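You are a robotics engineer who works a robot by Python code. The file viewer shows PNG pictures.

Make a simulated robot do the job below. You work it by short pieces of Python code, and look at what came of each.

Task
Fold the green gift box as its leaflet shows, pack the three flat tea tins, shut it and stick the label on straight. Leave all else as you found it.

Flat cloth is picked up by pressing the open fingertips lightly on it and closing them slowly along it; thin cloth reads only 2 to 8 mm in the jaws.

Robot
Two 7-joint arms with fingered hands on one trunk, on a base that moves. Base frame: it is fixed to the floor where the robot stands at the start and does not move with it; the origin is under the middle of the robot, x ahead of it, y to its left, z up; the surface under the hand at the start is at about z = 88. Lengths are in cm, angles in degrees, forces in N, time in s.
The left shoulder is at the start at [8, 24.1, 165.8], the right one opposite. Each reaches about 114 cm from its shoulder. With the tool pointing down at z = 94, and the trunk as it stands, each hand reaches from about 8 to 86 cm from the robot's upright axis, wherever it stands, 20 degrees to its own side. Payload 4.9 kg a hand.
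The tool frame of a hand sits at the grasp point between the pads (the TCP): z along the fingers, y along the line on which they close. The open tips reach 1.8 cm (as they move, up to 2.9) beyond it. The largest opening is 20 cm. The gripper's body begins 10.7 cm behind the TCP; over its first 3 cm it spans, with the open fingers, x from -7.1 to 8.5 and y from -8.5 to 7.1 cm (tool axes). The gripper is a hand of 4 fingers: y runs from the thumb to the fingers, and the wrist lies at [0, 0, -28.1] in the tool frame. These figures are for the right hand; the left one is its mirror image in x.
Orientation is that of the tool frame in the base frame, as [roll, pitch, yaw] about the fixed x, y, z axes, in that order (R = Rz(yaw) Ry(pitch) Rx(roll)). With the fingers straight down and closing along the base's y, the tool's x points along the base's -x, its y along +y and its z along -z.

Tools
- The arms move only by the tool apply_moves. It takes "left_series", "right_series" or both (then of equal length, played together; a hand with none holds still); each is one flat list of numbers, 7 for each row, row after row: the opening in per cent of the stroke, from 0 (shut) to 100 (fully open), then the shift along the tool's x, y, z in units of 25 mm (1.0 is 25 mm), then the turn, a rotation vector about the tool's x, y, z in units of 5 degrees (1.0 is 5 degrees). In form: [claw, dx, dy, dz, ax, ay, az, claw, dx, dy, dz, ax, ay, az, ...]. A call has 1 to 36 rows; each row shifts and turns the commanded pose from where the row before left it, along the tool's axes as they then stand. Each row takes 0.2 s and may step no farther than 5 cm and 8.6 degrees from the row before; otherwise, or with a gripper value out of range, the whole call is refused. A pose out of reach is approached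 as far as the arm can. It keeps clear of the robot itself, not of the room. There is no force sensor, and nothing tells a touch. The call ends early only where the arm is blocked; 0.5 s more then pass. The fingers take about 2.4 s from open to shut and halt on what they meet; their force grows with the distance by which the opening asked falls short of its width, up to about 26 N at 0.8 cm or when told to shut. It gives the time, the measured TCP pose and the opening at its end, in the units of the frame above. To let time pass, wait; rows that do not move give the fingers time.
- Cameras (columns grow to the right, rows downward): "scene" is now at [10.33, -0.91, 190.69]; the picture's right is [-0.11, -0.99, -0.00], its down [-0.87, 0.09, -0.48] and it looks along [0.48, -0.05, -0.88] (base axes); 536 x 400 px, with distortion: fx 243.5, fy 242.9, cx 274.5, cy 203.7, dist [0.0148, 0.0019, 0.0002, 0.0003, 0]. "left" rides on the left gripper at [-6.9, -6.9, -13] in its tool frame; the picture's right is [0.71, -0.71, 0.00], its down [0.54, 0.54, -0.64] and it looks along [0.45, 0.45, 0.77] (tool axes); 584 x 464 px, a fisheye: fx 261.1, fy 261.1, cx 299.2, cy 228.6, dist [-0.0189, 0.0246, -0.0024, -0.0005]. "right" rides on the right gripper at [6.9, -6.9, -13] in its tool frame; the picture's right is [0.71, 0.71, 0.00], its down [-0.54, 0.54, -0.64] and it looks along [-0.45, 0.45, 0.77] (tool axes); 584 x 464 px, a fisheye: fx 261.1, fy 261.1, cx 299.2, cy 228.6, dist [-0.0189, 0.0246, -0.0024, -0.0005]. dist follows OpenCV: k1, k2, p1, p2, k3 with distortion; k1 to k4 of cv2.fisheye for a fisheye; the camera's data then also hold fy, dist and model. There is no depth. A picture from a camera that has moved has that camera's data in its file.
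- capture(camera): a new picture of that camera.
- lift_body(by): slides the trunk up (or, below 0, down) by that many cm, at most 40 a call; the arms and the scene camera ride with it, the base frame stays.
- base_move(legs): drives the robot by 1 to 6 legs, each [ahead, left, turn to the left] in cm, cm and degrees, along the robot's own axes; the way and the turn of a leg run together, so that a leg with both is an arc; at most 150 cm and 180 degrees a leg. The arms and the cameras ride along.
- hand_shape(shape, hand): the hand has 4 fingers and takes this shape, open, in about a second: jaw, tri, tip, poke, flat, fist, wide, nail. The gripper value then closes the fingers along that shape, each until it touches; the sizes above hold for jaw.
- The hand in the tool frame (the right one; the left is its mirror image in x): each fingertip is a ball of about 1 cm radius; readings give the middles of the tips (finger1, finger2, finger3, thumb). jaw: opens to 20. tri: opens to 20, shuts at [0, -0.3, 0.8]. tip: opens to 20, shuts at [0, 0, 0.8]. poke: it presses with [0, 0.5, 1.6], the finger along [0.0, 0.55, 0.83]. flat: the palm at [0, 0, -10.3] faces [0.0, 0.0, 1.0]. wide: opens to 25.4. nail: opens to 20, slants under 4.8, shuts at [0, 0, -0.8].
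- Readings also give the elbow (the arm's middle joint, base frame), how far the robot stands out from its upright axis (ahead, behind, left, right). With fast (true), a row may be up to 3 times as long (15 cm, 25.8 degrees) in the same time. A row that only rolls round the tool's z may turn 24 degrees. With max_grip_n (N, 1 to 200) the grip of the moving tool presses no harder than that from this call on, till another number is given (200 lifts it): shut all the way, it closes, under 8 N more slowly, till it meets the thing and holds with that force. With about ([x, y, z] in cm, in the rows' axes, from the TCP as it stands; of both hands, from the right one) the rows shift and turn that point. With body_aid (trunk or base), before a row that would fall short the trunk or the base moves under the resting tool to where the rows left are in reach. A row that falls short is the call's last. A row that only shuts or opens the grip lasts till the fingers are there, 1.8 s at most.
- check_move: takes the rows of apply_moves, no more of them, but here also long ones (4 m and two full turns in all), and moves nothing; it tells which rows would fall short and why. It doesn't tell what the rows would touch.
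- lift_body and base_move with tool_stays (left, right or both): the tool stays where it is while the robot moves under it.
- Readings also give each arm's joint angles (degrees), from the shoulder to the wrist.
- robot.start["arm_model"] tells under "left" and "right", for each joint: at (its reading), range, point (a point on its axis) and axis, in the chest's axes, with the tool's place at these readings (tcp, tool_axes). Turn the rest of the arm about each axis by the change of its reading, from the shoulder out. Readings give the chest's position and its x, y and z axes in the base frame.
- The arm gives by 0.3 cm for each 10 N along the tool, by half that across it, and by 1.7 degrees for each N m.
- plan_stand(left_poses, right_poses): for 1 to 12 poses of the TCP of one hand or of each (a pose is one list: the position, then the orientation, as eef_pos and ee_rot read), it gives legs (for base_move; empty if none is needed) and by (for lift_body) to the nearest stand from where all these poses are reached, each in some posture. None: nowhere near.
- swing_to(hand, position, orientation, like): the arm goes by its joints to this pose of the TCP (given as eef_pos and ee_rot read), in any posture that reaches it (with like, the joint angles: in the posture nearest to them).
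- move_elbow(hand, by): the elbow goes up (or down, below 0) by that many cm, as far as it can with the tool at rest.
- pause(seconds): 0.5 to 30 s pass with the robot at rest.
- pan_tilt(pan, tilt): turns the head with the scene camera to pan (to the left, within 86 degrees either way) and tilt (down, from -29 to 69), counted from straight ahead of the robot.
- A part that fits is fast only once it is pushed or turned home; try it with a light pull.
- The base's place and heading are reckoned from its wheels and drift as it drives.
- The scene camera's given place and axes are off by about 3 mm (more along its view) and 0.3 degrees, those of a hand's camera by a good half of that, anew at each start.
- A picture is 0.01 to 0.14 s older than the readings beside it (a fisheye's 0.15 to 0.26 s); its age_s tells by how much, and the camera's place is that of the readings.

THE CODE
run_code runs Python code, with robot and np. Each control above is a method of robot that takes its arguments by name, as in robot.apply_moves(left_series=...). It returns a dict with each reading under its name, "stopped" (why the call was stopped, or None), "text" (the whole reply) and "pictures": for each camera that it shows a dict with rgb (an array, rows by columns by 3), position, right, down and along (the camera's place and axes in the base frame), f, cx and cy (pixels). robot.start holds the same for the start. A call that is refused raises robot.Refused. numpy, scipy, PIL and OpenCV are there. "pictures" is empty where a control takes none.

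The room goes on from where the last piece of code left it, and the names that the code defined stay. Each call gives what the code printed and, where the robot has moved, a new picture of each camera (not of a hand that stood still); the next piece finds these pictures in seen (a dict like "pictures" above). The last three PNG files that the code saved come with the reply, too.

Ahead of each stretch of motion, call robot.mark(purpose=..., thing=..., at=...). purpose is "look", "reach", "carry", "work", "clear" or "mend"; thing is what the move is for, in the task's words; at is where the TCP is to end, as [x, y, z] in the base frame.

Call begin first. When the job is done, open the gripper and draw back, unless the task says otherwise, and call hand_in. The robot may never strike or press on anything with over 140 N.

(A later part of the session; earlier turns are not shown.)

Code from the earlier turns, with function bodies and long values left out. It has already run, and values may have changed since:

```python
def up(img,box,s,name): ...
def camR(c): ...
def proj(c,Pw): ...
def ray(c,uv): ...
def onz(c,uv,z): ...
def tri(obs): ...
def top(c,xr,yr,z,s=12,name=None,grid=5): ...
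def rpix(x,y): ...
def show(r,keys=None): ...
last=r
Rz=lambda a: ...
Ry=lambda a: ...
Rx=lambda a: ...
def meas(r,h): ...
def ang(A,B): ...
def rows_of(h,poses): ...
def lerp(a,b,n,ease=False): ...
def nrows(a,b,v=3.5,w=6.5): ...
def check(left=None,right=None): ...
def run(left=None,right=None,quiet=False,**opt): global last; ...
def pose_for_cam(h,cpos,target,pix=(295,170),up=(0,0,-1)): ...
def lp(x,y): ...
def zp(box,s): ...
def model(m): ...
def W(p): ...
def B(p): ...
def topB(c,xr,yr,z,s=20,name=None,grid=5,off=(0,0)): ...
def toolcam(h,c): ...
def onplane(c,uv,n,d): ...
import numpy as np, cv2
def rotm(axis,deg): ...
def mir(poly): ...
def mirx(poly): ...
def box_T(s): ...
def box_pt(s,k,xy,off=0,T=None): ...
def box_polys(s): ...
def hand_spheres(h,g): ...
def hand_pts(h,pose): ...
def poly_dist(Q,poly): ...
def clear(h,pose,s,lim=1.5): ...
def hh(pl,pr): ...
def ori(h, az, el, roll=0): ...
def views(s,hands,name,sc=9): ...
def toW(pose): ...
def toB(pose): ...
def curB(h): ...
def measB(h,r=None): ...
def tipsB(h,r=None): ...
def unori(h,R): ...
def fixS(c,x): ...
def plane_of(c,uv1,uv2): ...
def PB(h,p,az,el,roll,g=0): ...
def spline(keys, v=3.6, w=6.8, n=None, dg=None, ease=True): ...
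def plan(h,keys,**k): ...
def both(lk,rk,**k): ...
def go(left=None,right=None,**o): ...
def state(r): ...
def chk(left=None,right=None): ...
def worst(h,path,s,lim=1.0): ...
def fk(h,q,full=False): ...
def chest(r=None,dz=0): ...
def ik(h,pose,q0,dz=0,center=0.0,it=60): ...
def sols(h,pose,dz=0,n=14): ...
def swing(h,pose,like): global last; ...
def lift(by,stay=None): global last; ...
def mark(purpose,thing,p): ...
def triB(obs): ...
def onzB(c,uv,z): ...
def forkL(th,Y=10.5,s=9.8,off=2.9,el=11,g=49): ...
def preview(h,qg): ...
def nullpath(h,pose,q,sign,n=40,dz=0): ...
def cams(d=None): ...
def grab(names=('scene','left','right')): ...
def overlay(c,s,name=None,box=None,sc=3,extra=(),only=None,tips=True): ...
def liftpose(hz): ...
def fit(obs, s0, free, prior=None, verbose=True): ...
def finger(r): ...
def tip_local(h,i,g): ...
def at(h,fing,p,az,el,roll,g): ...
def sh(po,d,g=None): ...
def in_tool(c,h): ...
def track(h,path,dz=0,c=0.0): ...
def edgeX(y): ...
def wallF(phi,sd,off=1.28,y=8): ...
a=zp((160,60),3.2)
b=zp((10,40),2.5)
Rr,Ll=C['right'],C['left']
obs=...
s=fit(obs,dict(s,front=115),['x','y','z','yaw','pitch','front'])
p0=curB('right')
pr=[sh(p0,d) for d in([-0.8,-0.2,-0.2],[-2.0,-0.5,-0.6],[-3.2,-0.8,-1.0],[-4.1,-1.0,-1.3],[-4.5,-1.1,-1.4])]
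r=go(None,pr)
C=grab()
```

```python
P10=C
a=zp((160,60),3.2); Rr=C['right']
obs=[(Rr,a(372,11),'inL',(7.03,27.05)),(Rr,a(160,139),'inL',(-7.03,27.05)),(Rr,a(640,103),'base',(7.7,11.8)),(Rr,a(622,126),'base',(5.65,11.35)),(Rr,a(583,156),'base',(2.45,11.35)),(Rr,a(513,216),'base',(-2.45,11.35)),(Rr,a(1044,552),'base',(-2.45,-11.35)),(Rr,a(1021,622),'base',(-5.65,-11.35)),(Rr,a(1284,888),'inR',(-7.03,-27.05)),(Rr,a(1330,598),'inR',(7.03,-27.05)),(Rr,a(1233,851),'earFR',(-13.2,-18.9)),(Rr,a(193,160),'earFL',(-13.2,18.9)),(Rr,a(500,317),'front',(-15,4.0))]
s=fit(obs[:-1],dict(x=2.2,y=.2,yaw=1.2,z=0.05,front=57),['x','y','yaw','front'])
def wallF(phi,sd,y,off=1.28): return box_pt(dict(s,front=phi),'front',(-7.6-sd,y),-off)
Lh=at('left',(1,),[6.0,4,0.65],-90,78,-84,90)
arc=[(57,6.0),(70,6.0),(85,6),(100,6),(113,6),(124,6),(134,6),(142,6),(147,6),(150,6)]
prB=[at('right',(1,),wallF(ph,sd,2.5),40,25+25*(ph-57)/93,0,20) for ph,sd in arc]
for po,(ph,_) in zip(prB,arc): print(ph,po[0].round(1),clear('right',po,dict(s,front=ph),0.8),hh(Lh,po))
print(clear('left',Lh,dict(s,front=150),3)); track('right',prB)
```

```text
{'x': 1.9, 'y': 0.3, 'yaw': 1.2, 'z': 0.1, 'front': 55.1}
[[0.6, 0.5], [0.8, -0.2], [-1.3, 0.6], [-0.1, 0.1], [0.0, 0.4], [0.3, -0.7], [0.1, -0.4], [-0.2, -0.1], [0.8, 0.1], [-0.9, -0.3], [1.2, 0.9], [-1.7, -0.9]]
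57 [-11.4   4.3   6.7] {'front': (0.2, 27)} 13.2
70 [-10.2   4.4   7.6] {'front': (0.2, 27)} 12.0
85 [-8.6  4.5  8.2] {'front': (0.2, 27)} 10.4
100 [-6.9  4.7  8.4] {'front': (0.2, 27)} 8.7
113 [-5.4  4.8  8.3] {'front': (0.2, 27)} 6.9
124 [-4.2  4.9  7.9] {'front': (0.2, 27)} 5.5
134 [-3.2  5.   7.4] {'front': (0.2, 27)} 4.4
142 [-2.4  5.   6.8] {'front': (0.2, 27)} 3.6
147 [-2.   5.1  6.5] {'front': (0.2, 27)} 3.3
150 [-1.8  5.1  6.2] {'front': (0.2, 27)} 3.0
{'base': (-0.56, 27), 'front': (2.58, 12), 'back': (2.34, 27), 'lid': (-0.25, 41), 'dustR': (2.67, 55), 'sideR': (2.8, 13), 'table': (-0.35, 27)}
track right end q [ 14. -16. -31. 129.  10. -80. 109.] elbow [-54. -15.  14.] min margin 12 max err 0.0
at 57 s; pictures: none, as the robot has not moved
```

```python
prB=[at('right',(1,),wallF(ph,sd,-1.8),40,25+22*(ph-57)/93,0,20) for ph,sd in arc]
print([hh(Lh,p) for p in prB][-3:],clear('right',prB[-1],dict(s,front=150)))
pl=[sh(curB('left'),[0.3,0,1.0]),sh(curB('left'),[1.6,0,1.2]),sh(Lh,[-0.4,0,1.1]),sh(Lh,[0,0,0.3]),Lh]
pr=plan('right',[sh(prB[0],[-0.6,0,-0.3])],n=5)
mark('work','green gift box: over-fold the front wall',prB[-1][0])
r=go(pl,pr); chk(None,prB)
```

```text
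[4.2, 3.8, 3.6] {'front': (0.2, 27)}
t 58.1 stopped None chest z 145.79
left [12.36 -3.53  3.53] [-93.4  79.2 -87.6] gap 17.91 err [ 0.07 -0.09  0.48] 1.4 elbow [-21.  23.  20.] q [-11.2, 27.3, -18.6, 85.7, 19.0, -106.0, 164.8]
right [-12.01   0.04   6.44] [40.3 24.8  0.3] gap 4.0 err [-0.13  0.05  0.01] 0.3 elbow [-73. -18.  22.] q [-0.1, -42.6, -4.9, 133.1, 49.1, -44.4, 74.4]
every row is in reach
right fingertips at the last pose, as now bent (base frame): [[71.6, 0.5, 95.1], [69.8, -2.0, 92.2], [66.5, 0.5, 92.3], [68.2, 3.0, 95.1]]
at 58 s; pictures: scene, right, left
```

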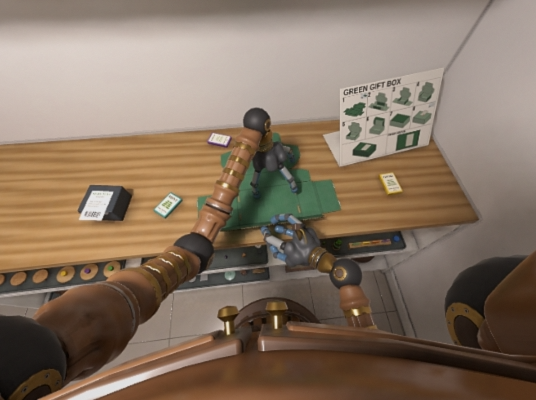

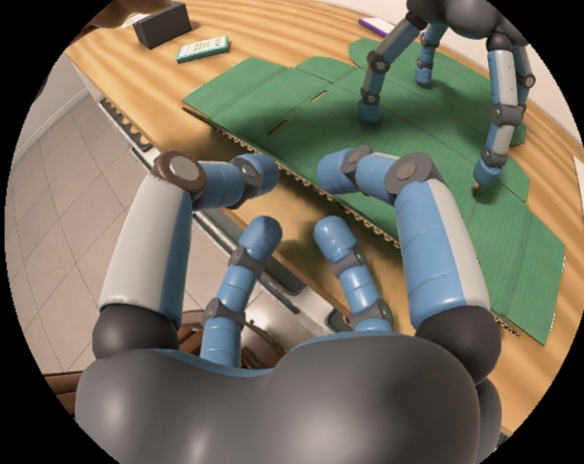

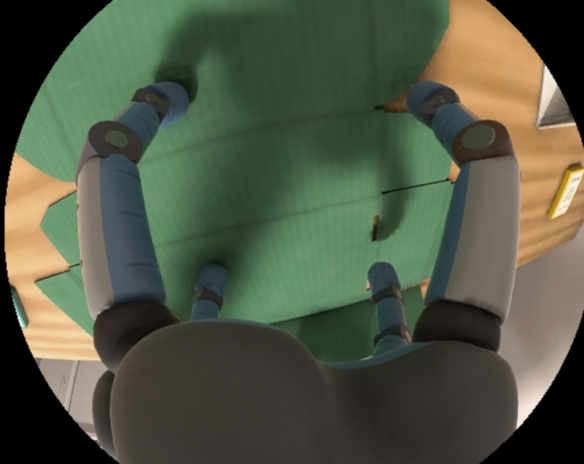

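```python
r=go(None,prB); print(tipsB('right')[1],tipsB('left')[:2]); Pmax=cams(r['pictures']) if r['pictures'] else grab(('right',))
back=[at('right',(1,),wallF(ph,sd,-1.8),40,el,0,20) for ph,sd,el in[(143,6,45),(128,6,41),(110,6,36),(92,6,31),(76,6.2,26),(63,6.6,22)]]
mark('clear','green gift box: front wall',back[-1][0])
r=go(None,back)
C=grab()
overlay(Pmax['right'],dict(s,front=150),'a.png',(130,40,580,440),3,only=('front','earFL','earFR','base'))
overlay(C['right'],dict(s,front=90),'b.png',(130,40,580,440),3,only=('front','earFL','earFR','base'))
```

```text
t 60.6 stopped None chest z 145.79
left [12.36 -3.53  3.51] [-93.8  79.3 -87.6] gap 17.96 err [ 0.07 -0.09  0.46] 1.5 elbow [-22.  23.  20.] q [-11.2, 27.3, -18.7, 85.8, 18.8, -106.2, 164.5]
right [-1.87  0.6   6.5 ] [39.5 47.1  0.1] gap 4.08 err [-0.13 -0.11  0.23] 0.6 elbow [-56. -16.  14.] q [6.6, -18.6, -17.8, 131.9, 16.2, -77.1, 104.4]
[-1.26 -1.45  4.72] [[20.13  2.42  1.48]
 [ 6.22  4.03  1.35]]
t 62.3 stopped None chest z 145.78
left [12.43 -3.6   3.61] [-94.1  79.5 -87.5] gap 18.04 err [ 0.13 -0.17  0.56] 1.7 elbow [-21.  23.  20.] q [-11.1, 27.4, -18.8, 85.7, 18.8, -106.2, 164.2]
right [-1.109e+01  1.000e-02  7.820e+00] [39.8 22.2 -0.1] gap 4.08 err [0.08 0.09 0.12] 0.3 elbow [-72. -18.  22.] q [0.1, -42.1, -4.5, 133.1, 52.6, -43.5, 71.9]
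at 62 s; pictures: scene, right, a.png, b.png
```

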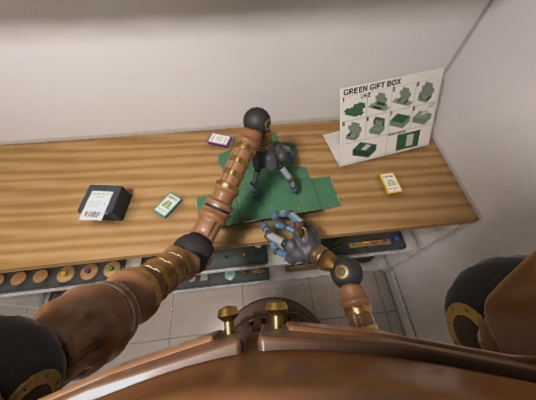

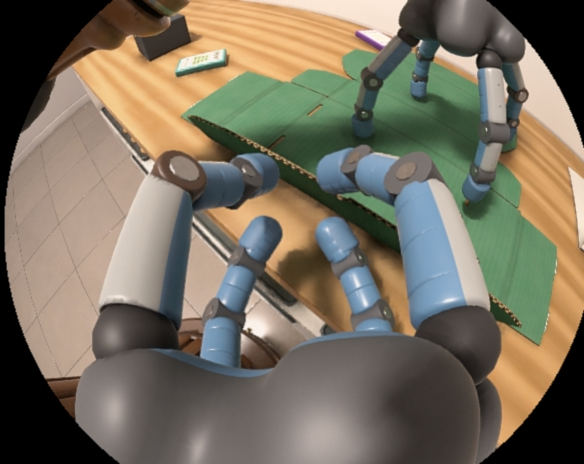

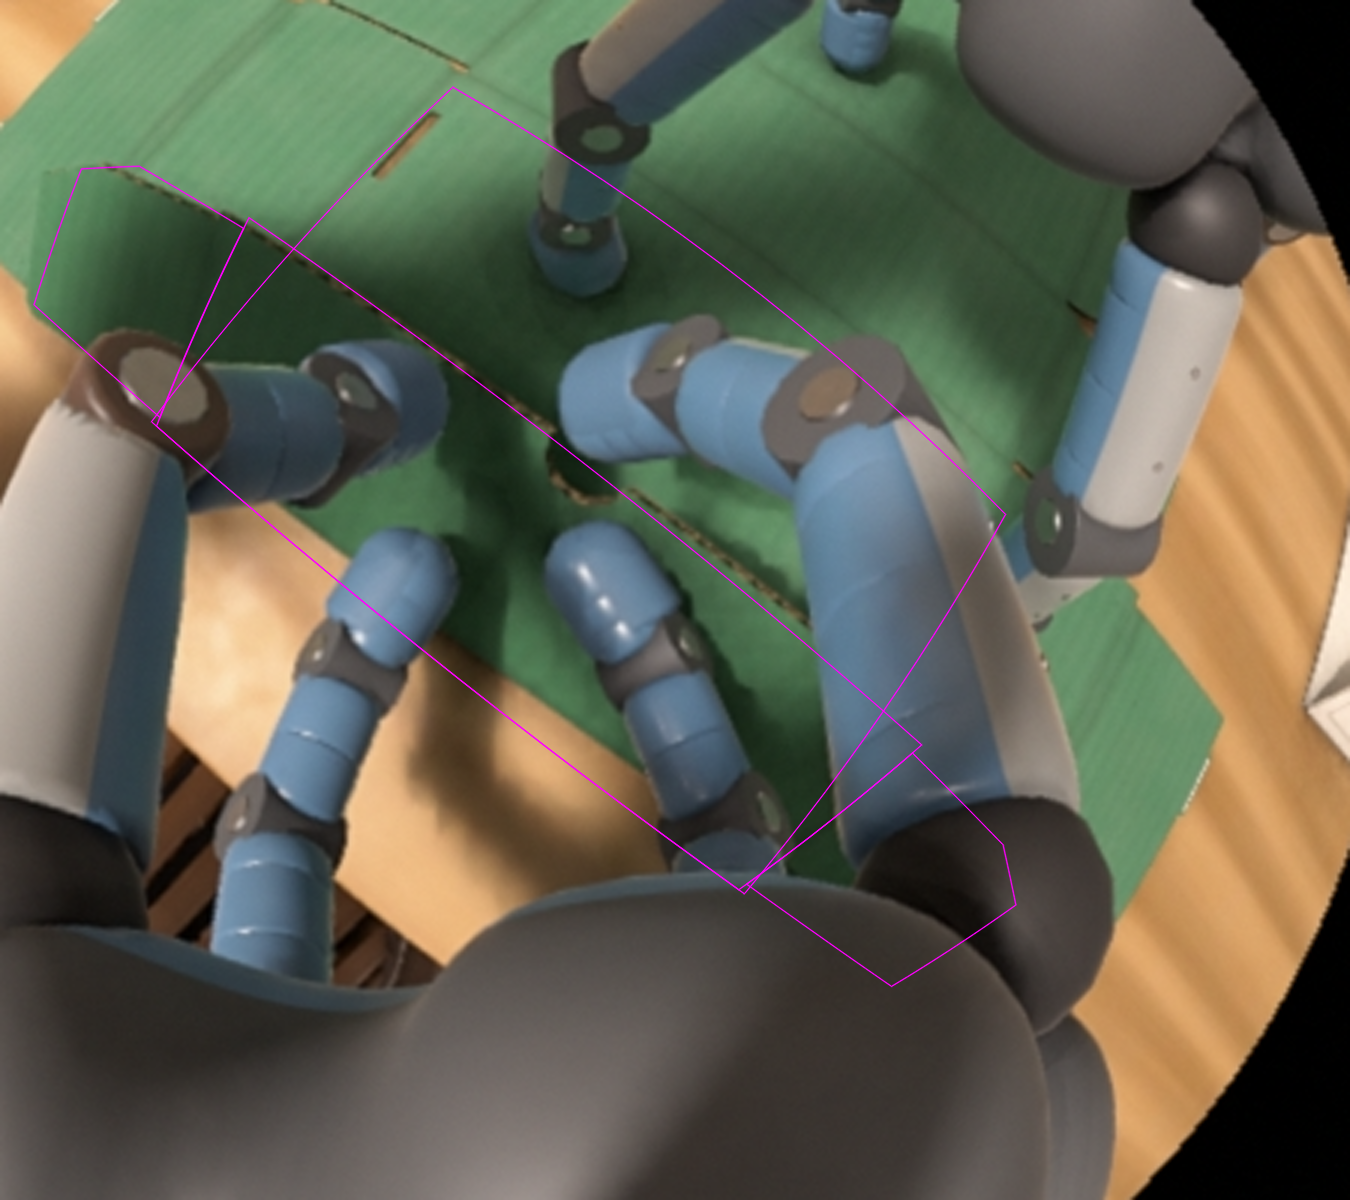

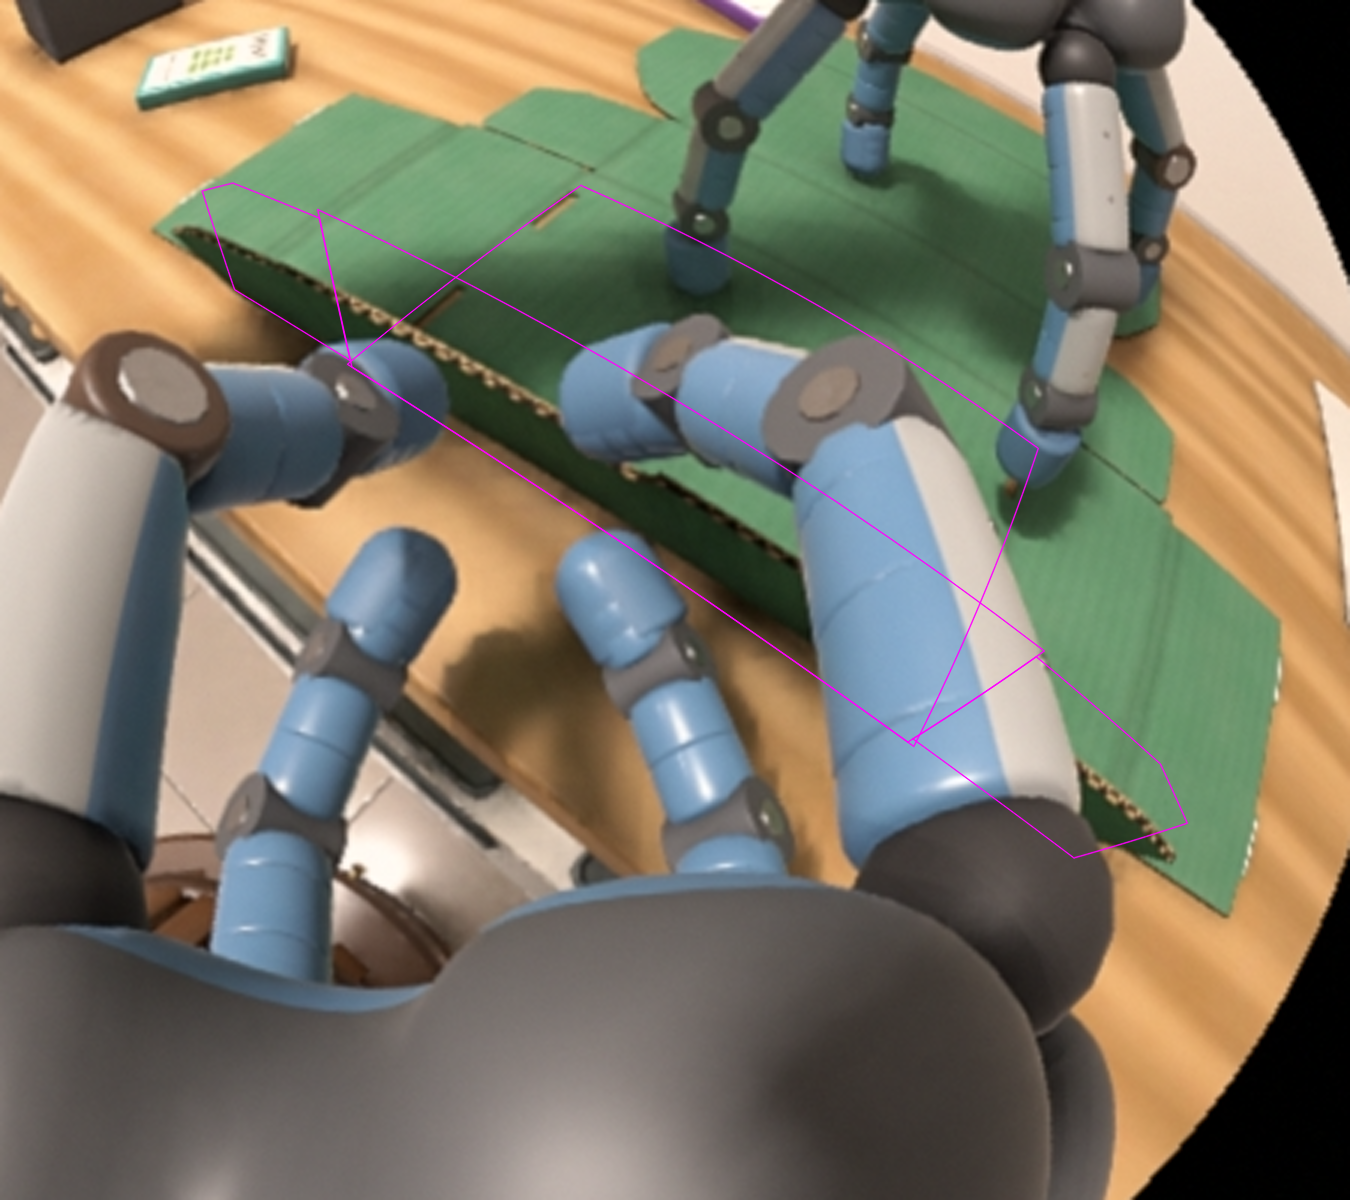

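```python
P11=C
a=zp((130,40),3); Rr=C['right']
obs=[(Rr,a(352,94),'inL',(7.03,27.05)),(Rr,a(152,229),'inL',(-7.03,27.05)),(Rr,a(594,170),'base',(7.7,11.8)),(Rr,a(576,195),'base',(5.65,11.35)),(Rr,a(535,228),'base',(2.45,11.35)),(Rr,a(463,289),'base',(-2.45,11.35)),(Rr,a(1228,914),'inR',(-7.03,-27.05)),(Rr,a(1280,624),'inR',(7.03,-27.05)),(Rr,a(1174,857),'earFR',(-13.2,-18.9)),(Rr,a(176,233),'earFL',(-13.2,18.9)),(Rr,a(655,471),'front',(-15,-1.1))]
s=fit(obs,dict(s,front=70),['x','y','yaw','front'])
Rm=Pmax['right']
obs=[(Rm,a(467,70),'base',(7.7,11.8)),(Rm,a(436,116),'base',(5.65,11.35)),(Rm,a(376,176),'base',(2.45,11.35)),(Rm,a(1223,718),'inR',(7.03,-27.05)),(Rm,a(41,171),'earFL',(-13.2,18.9)),(Rm,a(556,432),'front',(-15,1.1)),(Rm,a(630,490),'front',(-15,-1.1))]
sm=fit(obs,dict(s,front=140),['x','y','yaw','front','pitch'])
print(tipsB('right'),last['right_fingertips'])
```

```text
{'x': 2.9, 'y': 0.2, 'yaw': 2.6, 'z': 0.1, 'front': 66.8}
[[1.6, 2.5], [2.1, -0.1], [-1.0, 2.7], [-0.3, 1.5], [-0.2, 1.0], [0.2, -0.3], [0.5, -0.3], [-0.8, 0.3], [1.1, -1.0], [0.1, -2.5], [-2.0, 0.8]]
{'x': 3.0, 'y': 0.4, 'yaw': 3.4, 'z': 0.1, 'front': 131.5, 'pitch': 0.8}
[[-1.5, 0.7], [0.1, -0.7], [0.1, 0.3], [0.0, -0.7], [2.5, -2.3], [-1.5, 0.4], [0.8, 0.5]]
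[[ -8.51  -0.68   9.48]
 [ -9.77  -1.69   5.61]
 [-12.5    1.63   5.62]
 [-11.22   2.57   9.53]] [[3.04, 0.05, 0.8], [0.05, 2.99, 0.77], [-2.97, -0.07, 0.79], [0.09, -2.98, 0.78]]
at 62 s; pictures: none, as the robot has not moved
```

```python
s.update(x=2.9,y=0.3,yaw=2.8,front=68)
arc=[(66,6.4),(82,6.4),(98,6.25),(113,6.05),(127,5.85),(140,5.7),(152,5.55),(163,5.45),(172,5.35),(178,5.3),(180,5.3)]
prB=[at('right',(1,),wallF(ph,sd,-2.2),40,24+31*(ph-66)/114,0,20) for ph,sd in arc]
Lh2=sh(curB('left'),[0,0,-0.45])
print([hh(Lh2,p) for p in prB][-4:],clear('right',prB[-2],dict(s,front=178)),clear('left',Lh2,dict(s,front=178),2.5),prB[-1][0]); track('right',prB); chk(None,prB)
```

```text
[2.4, 2.3, 2.3, 2.3] {'base': (0.38, 27), 'front': (0.2, 27), 'table': (0.59, 27)} {'base': (-1.01, 27), 'front': (1.96, 13), 'back': (1.35, 41), 'lid': (-0.7, 41), 'dustR': (2.25, 55), 'earBR': (2.26, 55), 'earFR': (2.49, 13), 'sideR': (2.4, 13), 'table': (-0.8, 27)} [0.326292   0.43730911 3.282061  ]
track right end q [  4. -11. -17. 125.  13. -83. 108.] elbow [-51. -17.  13.] min margin 12 max err 0.0
every row is in reach
right fingertips at the last pose, as now bent (base frame): [[73.8, 0.7, 91.8], [71.7, -2.0, 89.4], [68.3, 0.5, 89.4], [70.4, 3.3, 91.8]]
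at 62 s; pictures: scene
```

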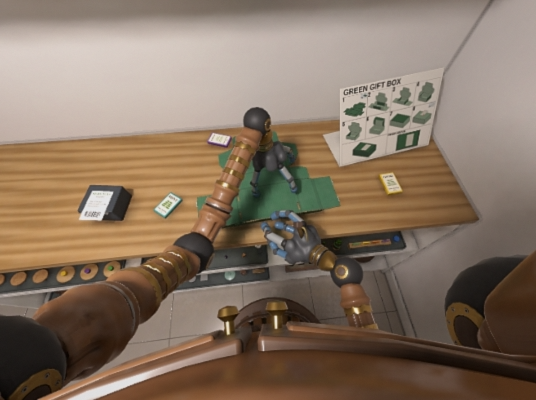

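```python
mark('work','green gift box: crease the front wall flat',prB[-1][0])
r=go([Lh2]*len(prB),prB); print(tipsB('right')[1:3],tipsB('left')[:2],r['right_fingertips']); Pmax=grab(('right',))
back=[at('right',(1,),wallF(ph,sd,-2.2),40,el,0,20) for ph,sd,el in[(170,5.3,53),(152,5.4,48),(132,5.5,42),(112,5.6,36),(93,5.7,30),(78,6.0,25),(66,6.6,21)]]
mark('clear','green gift box: front wall',back[-1][0])
r=go(None,back)
C=grab()
overlay(Pmax['right'],dict(s,front=178),'a.png',(130,0,580,400),3,only=('front','earFL','earFR','base'))
overlay(C['right'],dict(s,front=88),'b.png',(130,40,580,440),3,only=('front','earFL','earFR','base'))
```

```text
t 65.0 stopped None chest z 145.81
left [12.3  -3.48  3.3 ] [-95.3  80.3 -88.9] gap 18.07 err [ 0.01 -0.05  0.7 ] 2.5 elbow [-21.  22.  20.] q [-11.3, 27.8, -18.9, 84.6, 18.4, -106.2, 164.2]
right [-0.25 -0.12  4.82] [37.6 55.2 -1.8] gap 4.08 err [-0.58 -0.55  1.54] 1.4 elbow [-51. -17.  13.] q [4.3, -11.8, -18.6, 127.5, 10.8, -84.7, 109.2]
[[ 0.04 -1.74  4.29]
 [-2.41  0.69  3.14]] [[20.06  2.46  1.31]
 [ 5.97  4.12  1.22]] [[3.04, 0.05, 0.8], [0.33, 1.7, 0.0], [-2.77, -0.08, 0.68], [0.09, -2.98, 0.78]]
t 66.9 stopped None chest z 145.65
left [12.36 -3.39  3.38] [-96.   80.5 -89.8] gap 18.08 err [0.07 0.04 0.78] 2.7 elbow [-21.  22.  20.] q [-11.4, 27.8, -18.9, 84.9, 18.3, -106.6, 164.5]
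right [-9.87 -0.81  7.88] [39.9 20.9  0.2] gap 4.12 err [-0.08  0.01 -0.03] 0.3 elbow [-71. -18.  21.] q [0.9, -40.3, -3.2, 131.9, 55.7, -44.8, 70.3]
at 67 s; pictures: scene, right, a.png, b.png
```

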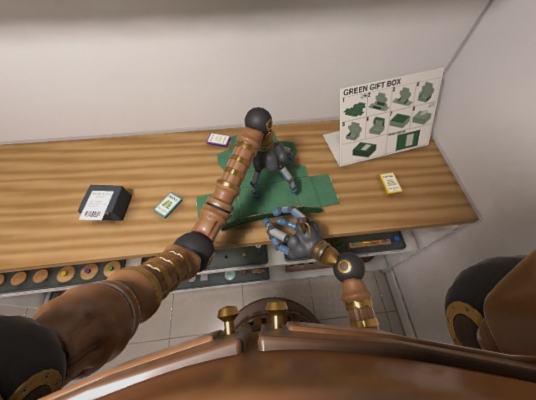

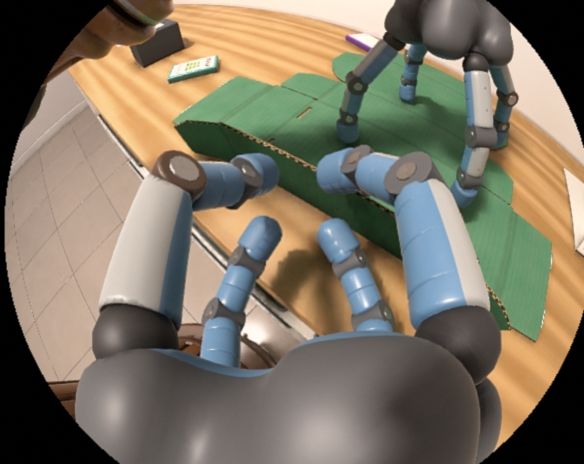

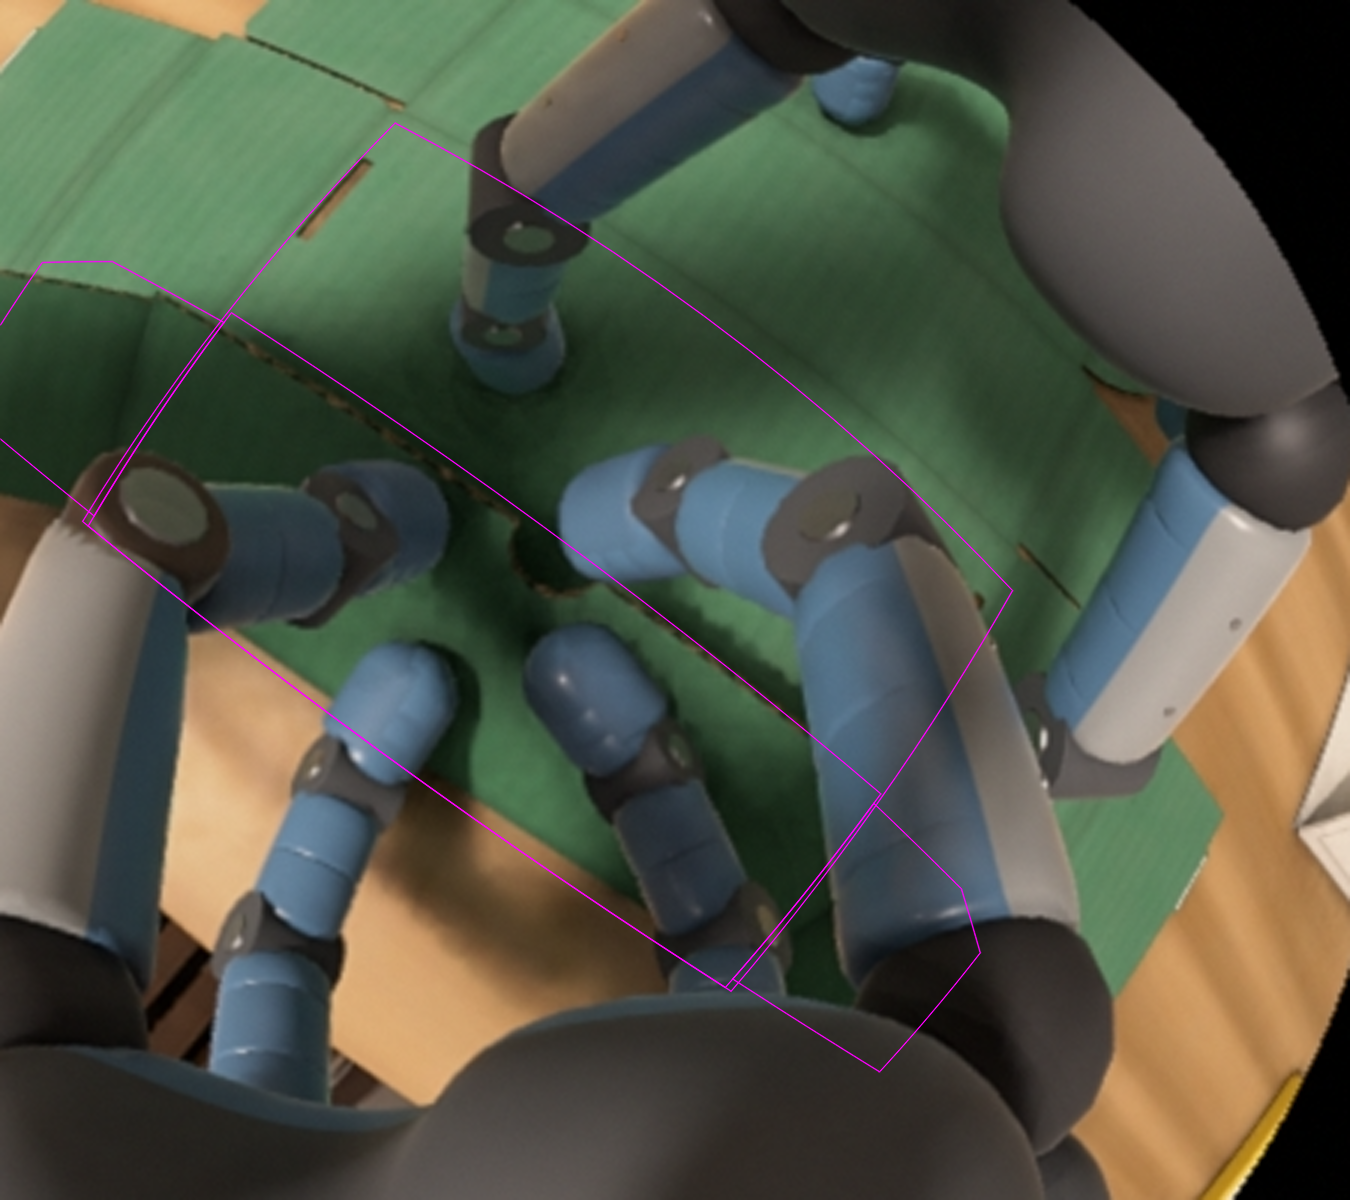

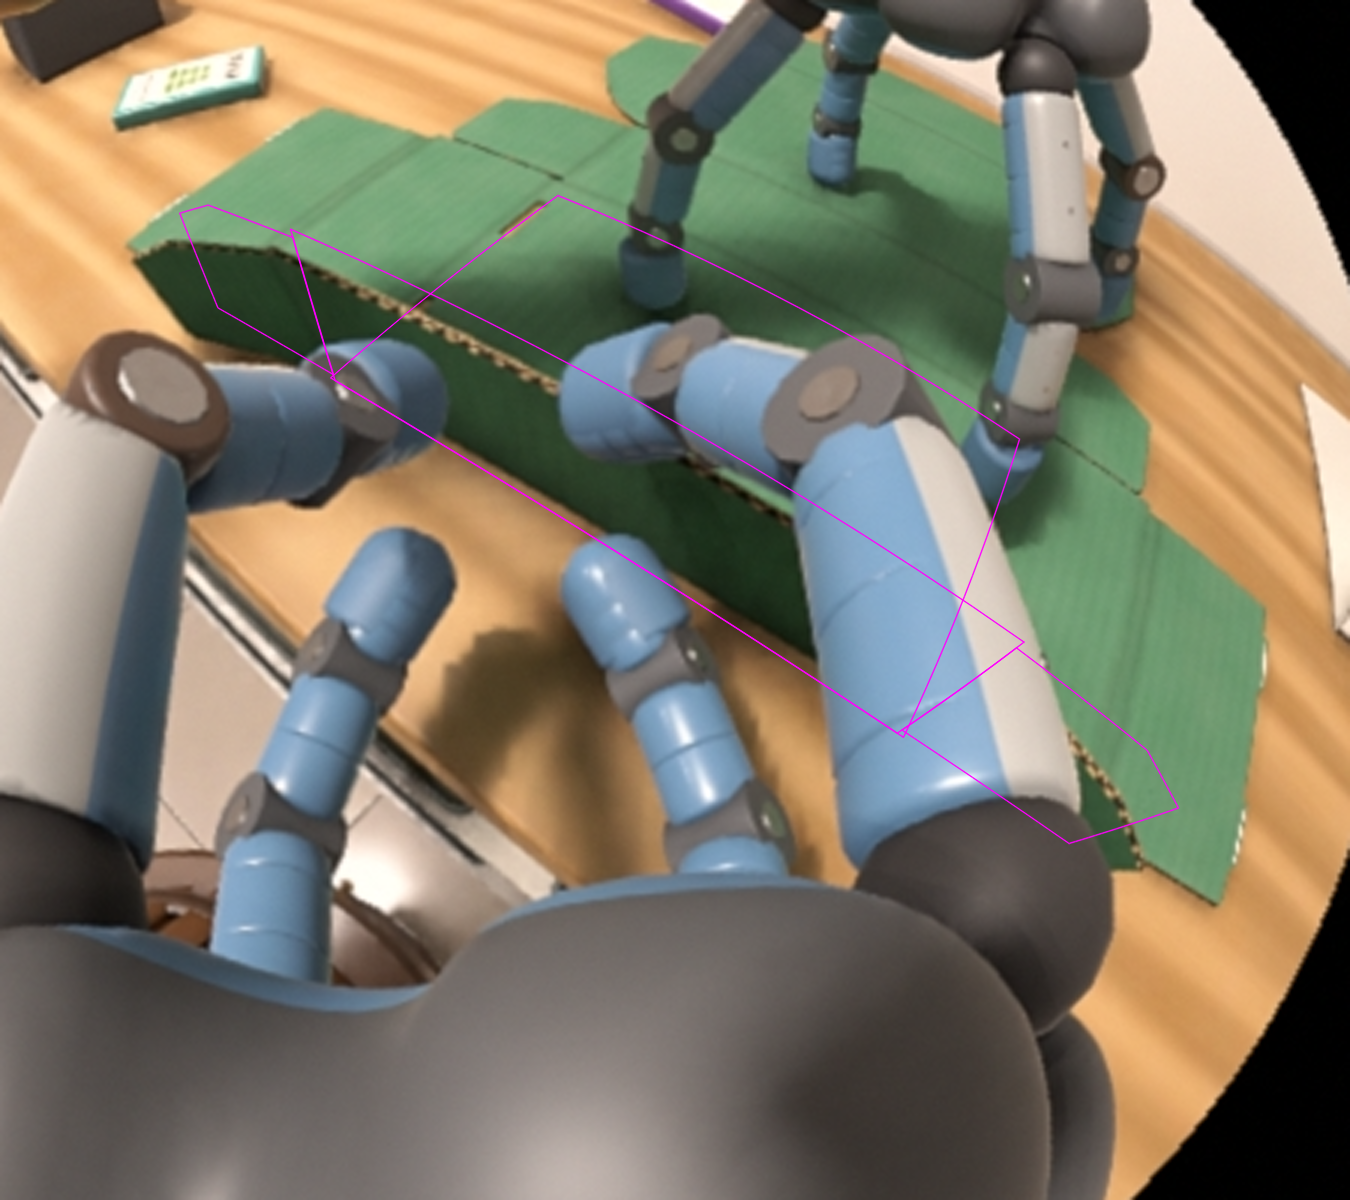

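```python
P12=C
a=zp((130,40),3); Rr=C['right']
obs=[(Rr,a(325,108),'inL',(7.03,27.05)),(Rr,a(127,245),'inL',(-7.03,27.05)),(Rr,a(563,178),'base',(7.7,11.8)),(Rr,a(545,203),'base',(5.65,11.35)),(Rr,a(502,237),'base',(2.45,11.35)),(Rr,a(1217,905),'inR',(-7.03,-27.05)),(Rr,a(1266,608),'inR',(7.03,-27.05)),(Rr,a(1141,866),'earFR',(-13.2,-18.9)),(Rr,a(134,259),'earFL',(-13.2,18.9)),(Rr,a(172,244),'earFL',(-14.4,16.4)),(Rr,a(190,331),'earFL',(-7.95,18.9)),(Rr,a(278,250),'front',(-15,11.65))]
s=fit(obs,dict(s,front=75,earFL=-20,earFR=-20),['x','y','yaw','front','earFL','earFR'])
overlay(Rr,s,'a.png',(130,40,580,440),3,only=('front','earFL','earFR','base'))
a=zp((130,0),3); Rm=Pmax['right']
obs=[(Rm,a(404,106),'base',(7.7,11.8)),(Rm,a(368,162),'base',(5.65,11.35)),(Rm,a(301,237),'base',(2.45,11.35)),(Rm,a(1222,815),'inR',(7.03,-27.05)),(Rm,a(158,295),'front',(-15,11.65)),(Rm,a(517,522),'front',(-15,1.1)),(Rm,a(607,586),'front',(-15,-1.1))]
sm=fit(obs,dict(s,front=150),['x','y','yaw','front','pitch'])
overlay(Rm,sm,'b.png',(60,0,580,400),2.6,only=('front','earFL','earFR','base'))
overlay(C['scene'],s,'c.png',(180,120,360,270),7)
```

```text
{'x': 3.6, 'y': 0.6, 'yaw': 3.7, 'z': 0.1, 'front': 78.2, 'earFL': -15.8, 'earFR': -15.7}
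[[2.1, 3.3], [3.3, 0.7], [-1.0, 3.0], [-0.3, 1.8], [0.5, 1.1], [0.4, -1.0], [-1.6, 0.9], [-0.6, -0.4], [0.8, 0.0], [-0.7, -0.3], [1.8, 1.8], [-2.0, -2.6]]
{'x': 3.5, 'y': 0.4, 'yaw': 4.4, 'z': 0.1, 'front': 146.5, 'earFL': -15.8, 'earFR': -15.7, 'pitch': -1.9}
[[-1.9, 0.5], [0.2, -0.9], [0.5, 0.6], [0.6, 0.4], [-0.4, -0.8], [1.3, 0.9], [-0.6, -0.7]]
at 67 s; pictures: a.png, b.png, c.png
```

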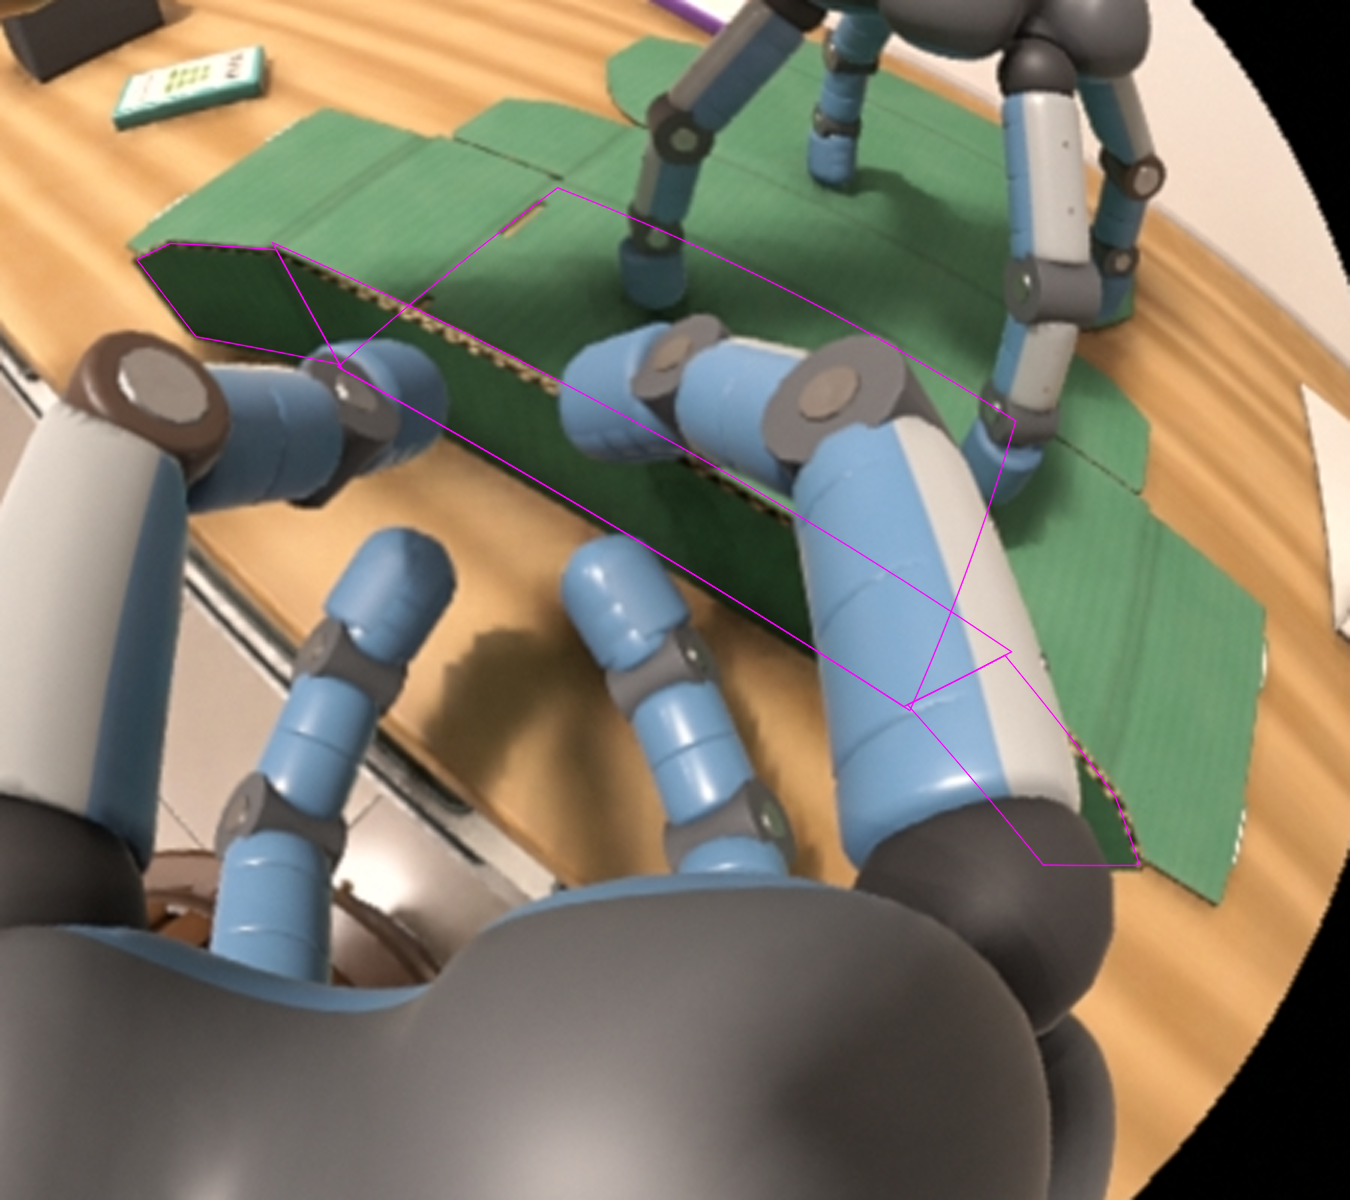

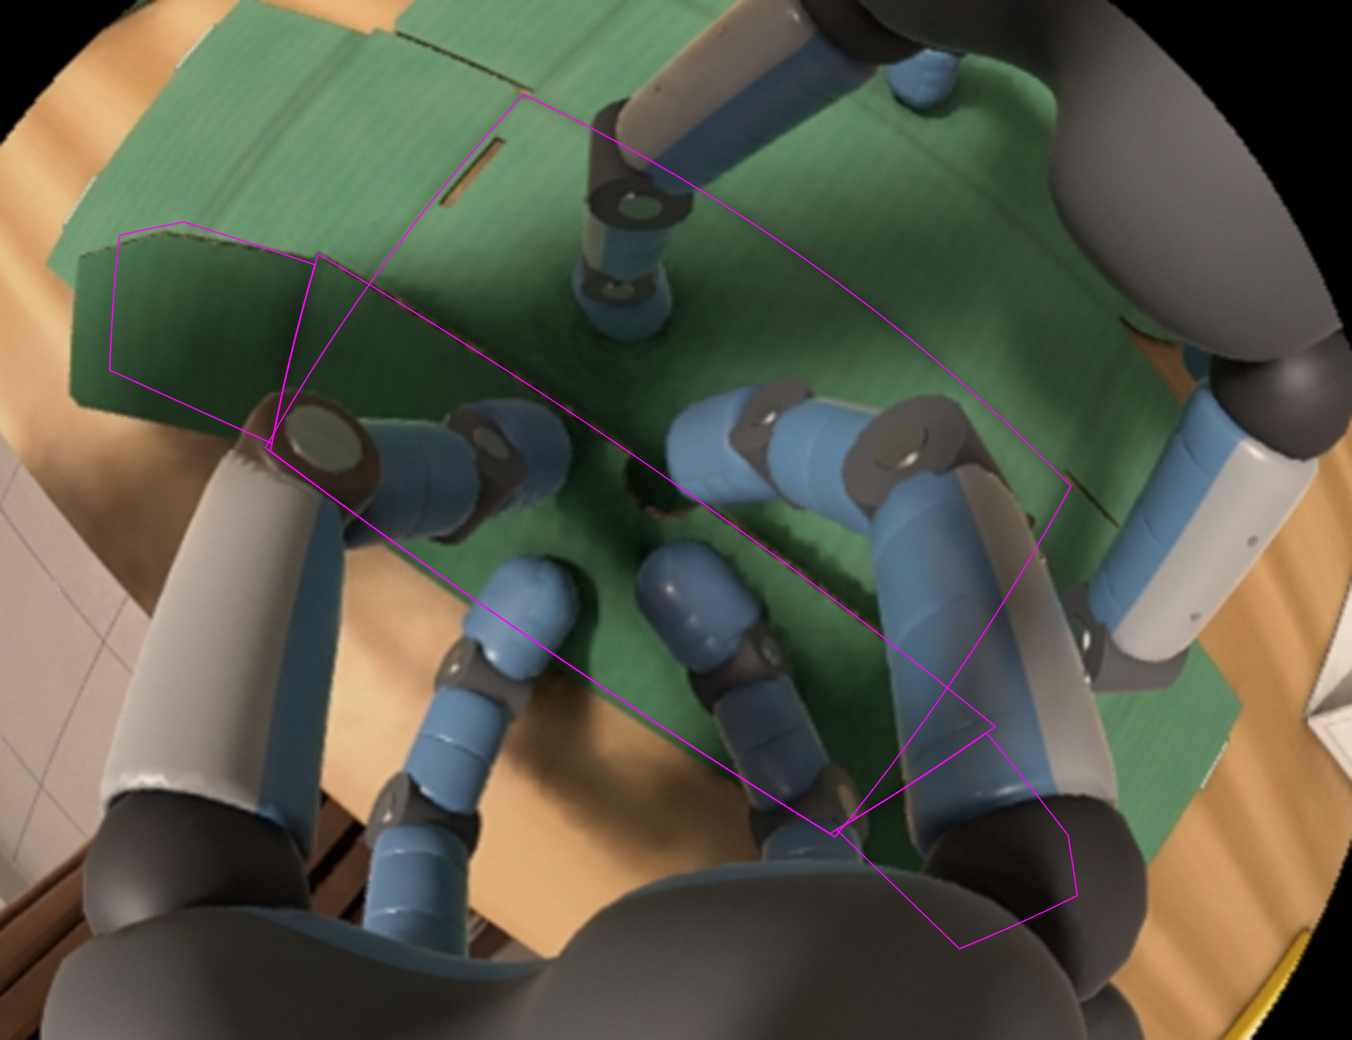

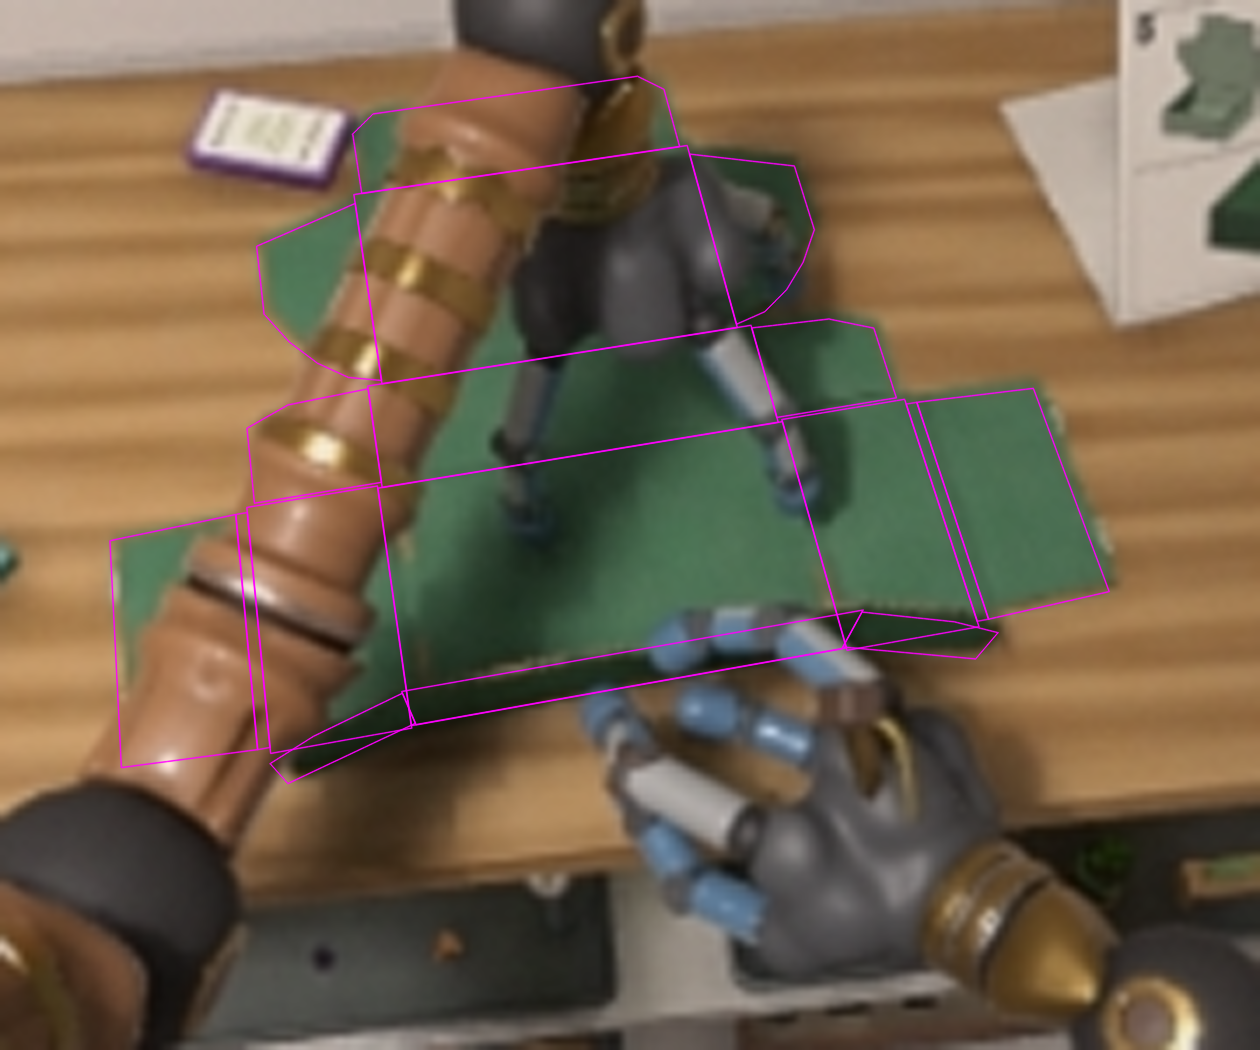

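```python
s=dict(x=3.7,y=0.45,yaw=3.9,z=0.08,front=76,earFL=-16,earFR=-16)
def rel(s,po):
    Rb=rotm((0,0,1),s.get('yaw',0)); return [Rb@po[0]+[s.get('x',0),s.get('y',0),0],Rb@po[1],po[2]]
def pinchF(phi,roll,g,sd=4.6,y=3,el=None):
    t=np.radians(phi); p=np.array([-7.6-sd*np.cos(t),y,0.15+sd*np.sin(t)]); R=ori('right',0,el or phi,roll)
    return [p-R[:,2]*0.8,R,g]
s2=dict(x=-7.7,y=0,yaw=0,z=0.08,front=76,earFL=-16,earFR=-16)
for roll in(0,90,180):
  for dz in(0,8):
    q=np.array(last['right_joint angles']); q[6]+={0:0,90:90,180:-180}[roll]; print('roll',roll,'dz',dz)
    for po in(rel(s,pinchF(76,roll,25)),rel(s2,pinchF(48,roll,0)),rel(s2,at('right',(0,3) if roll==0 else ((2,3) if roll==90 else (1,2)),[-1,3,1.3],0,58,roll,60))):
        q,e,pts,mg=ik('right',po,q,dz,0.6); print('  ',po[0].round(1),q.round(0),round(e,1),'elbow',pts[3].round(0),'wrist',pts[5].round(0),round(mg))
```

```text
roll 0 dz 0
   [-5.4  2.8  5.4] [ 71. -45. -74. 125. -40. -91. 114.] 0.0 elbow [-52.  12.  25.] wrist [-12.   2.  33.] 21
   [-18.9   3.    4.2] [ 23. -59. -41. 136. -37. -44. 139.] 0.0 elbow [-78.  -1.  32.] wrist [-38.   3.  25.] 7
   [-13.3   3.   -0.6] [ 37. -50. -47. 129. -31. -58. 131.] 0.0 elbow [-70.   3.  27.] wrist [-28.   3.  23.] 16
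roll 0 dz 8
   [-5.4  2.8  5.4] [ 67. -41. -67. 117. -34. -83. 119.] 0.0 elbow [-53.   9.  31.] wrist [-12.   2.  33.] 25
   [-18.9   3.    4.2] [ 32. -61. -35. 125. -27. -31. 128.] 0.0 elbow [-76.   3.  41.] wrist [-38.   3.  25.] 5
   [-13.3   3.   -0.6] [ 42. -51. -42. 119. -27. -47. 126.] 0.0 elbow [-68.   5.  35.] wrist [-28.   3.  23.] 15
roll 90 dz 0
   [-5.4  2.8  5.4] [ 84. -66. -63. 125. -51. -69. 172.] 11.8 elbow [-46.  21.  38.] wrist [-12.  -1.  31.] 0
   [-18.9   3.    4.2] [ 50. -66. -36. 137.  -6. -31. 172.] 18.8 elbow [-69.  13.  36.] wrist [-33.  -3.  25.] 0
   [-13.3   3.   -0.6] [ 66. -66. -41. 130. -18. -42. 172.] 12.9 elbow [-59.  19.  37.] wrist [-26.  -2.  22.] 0
roll 90 dz 8
   [-5.4  2.8  5.4] [ 88. -66. -54. 117. -45. -59. 172.] 10.5 elbow [-44.  21.  45.] wrist [-12.  -2.  31.] 0
   [-18.9   3.    4.2] [ 56. -66. -28. 126.  13. -28. 159.] 13.0 elbow [-66.  15.  44.] wrist [-34.  -3.  24.] 0
   [-13.3   3.   -0.6] [ 71. -66. -34. 119.  -6. -36. 165.] 7.7 elbow [-56.  19.  44.] wrist [-27.  -1.  22.] 0
roll 180 dz 0
   [-5.4  2.8  5.4] [ 68. -38. -77. 125. -36. -96. -59.] 0.0 elbow [-52.   7.  22.] wrist [-12.   2.  33.] 19
   [-18.9   3.    4.2] [-10. -39. -35. 136. -45. -66.  -9.] 0.0 elbow [-72. -21.  21.] wrist [-38.   3.  25.] 11
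   [-13.3   3.   -0.6] [  0. -29. -35. 129. -30. -75. -19.] 0.0 elbow [-64. -16.  17.] wrist [-28.   3.  23.] 18
roll 180 dz 8
   [-5.4  2.8  5.4] [ 58. -28. -70. 117. -26. -91. -48.] 0.0 elbow [-53.   0.  26.] wrist [-12.   2.  33.] 24
   [-18.9   3.    4.2] [ -8. -40. -31. 125. -45. -55.  -5.] 0.0 elbow [-72. -20.  29.] wrist [-38.   3.  25.] 22
   [-13.3   3.   -0.6] [ -5. -28. -29. 119. -30. -66. -12.] 0.0 elbow [-64. -18.  24.] wrist [-28.   3.  23.] 28
at 67 s; pictures: none, as the robot has not moved
```

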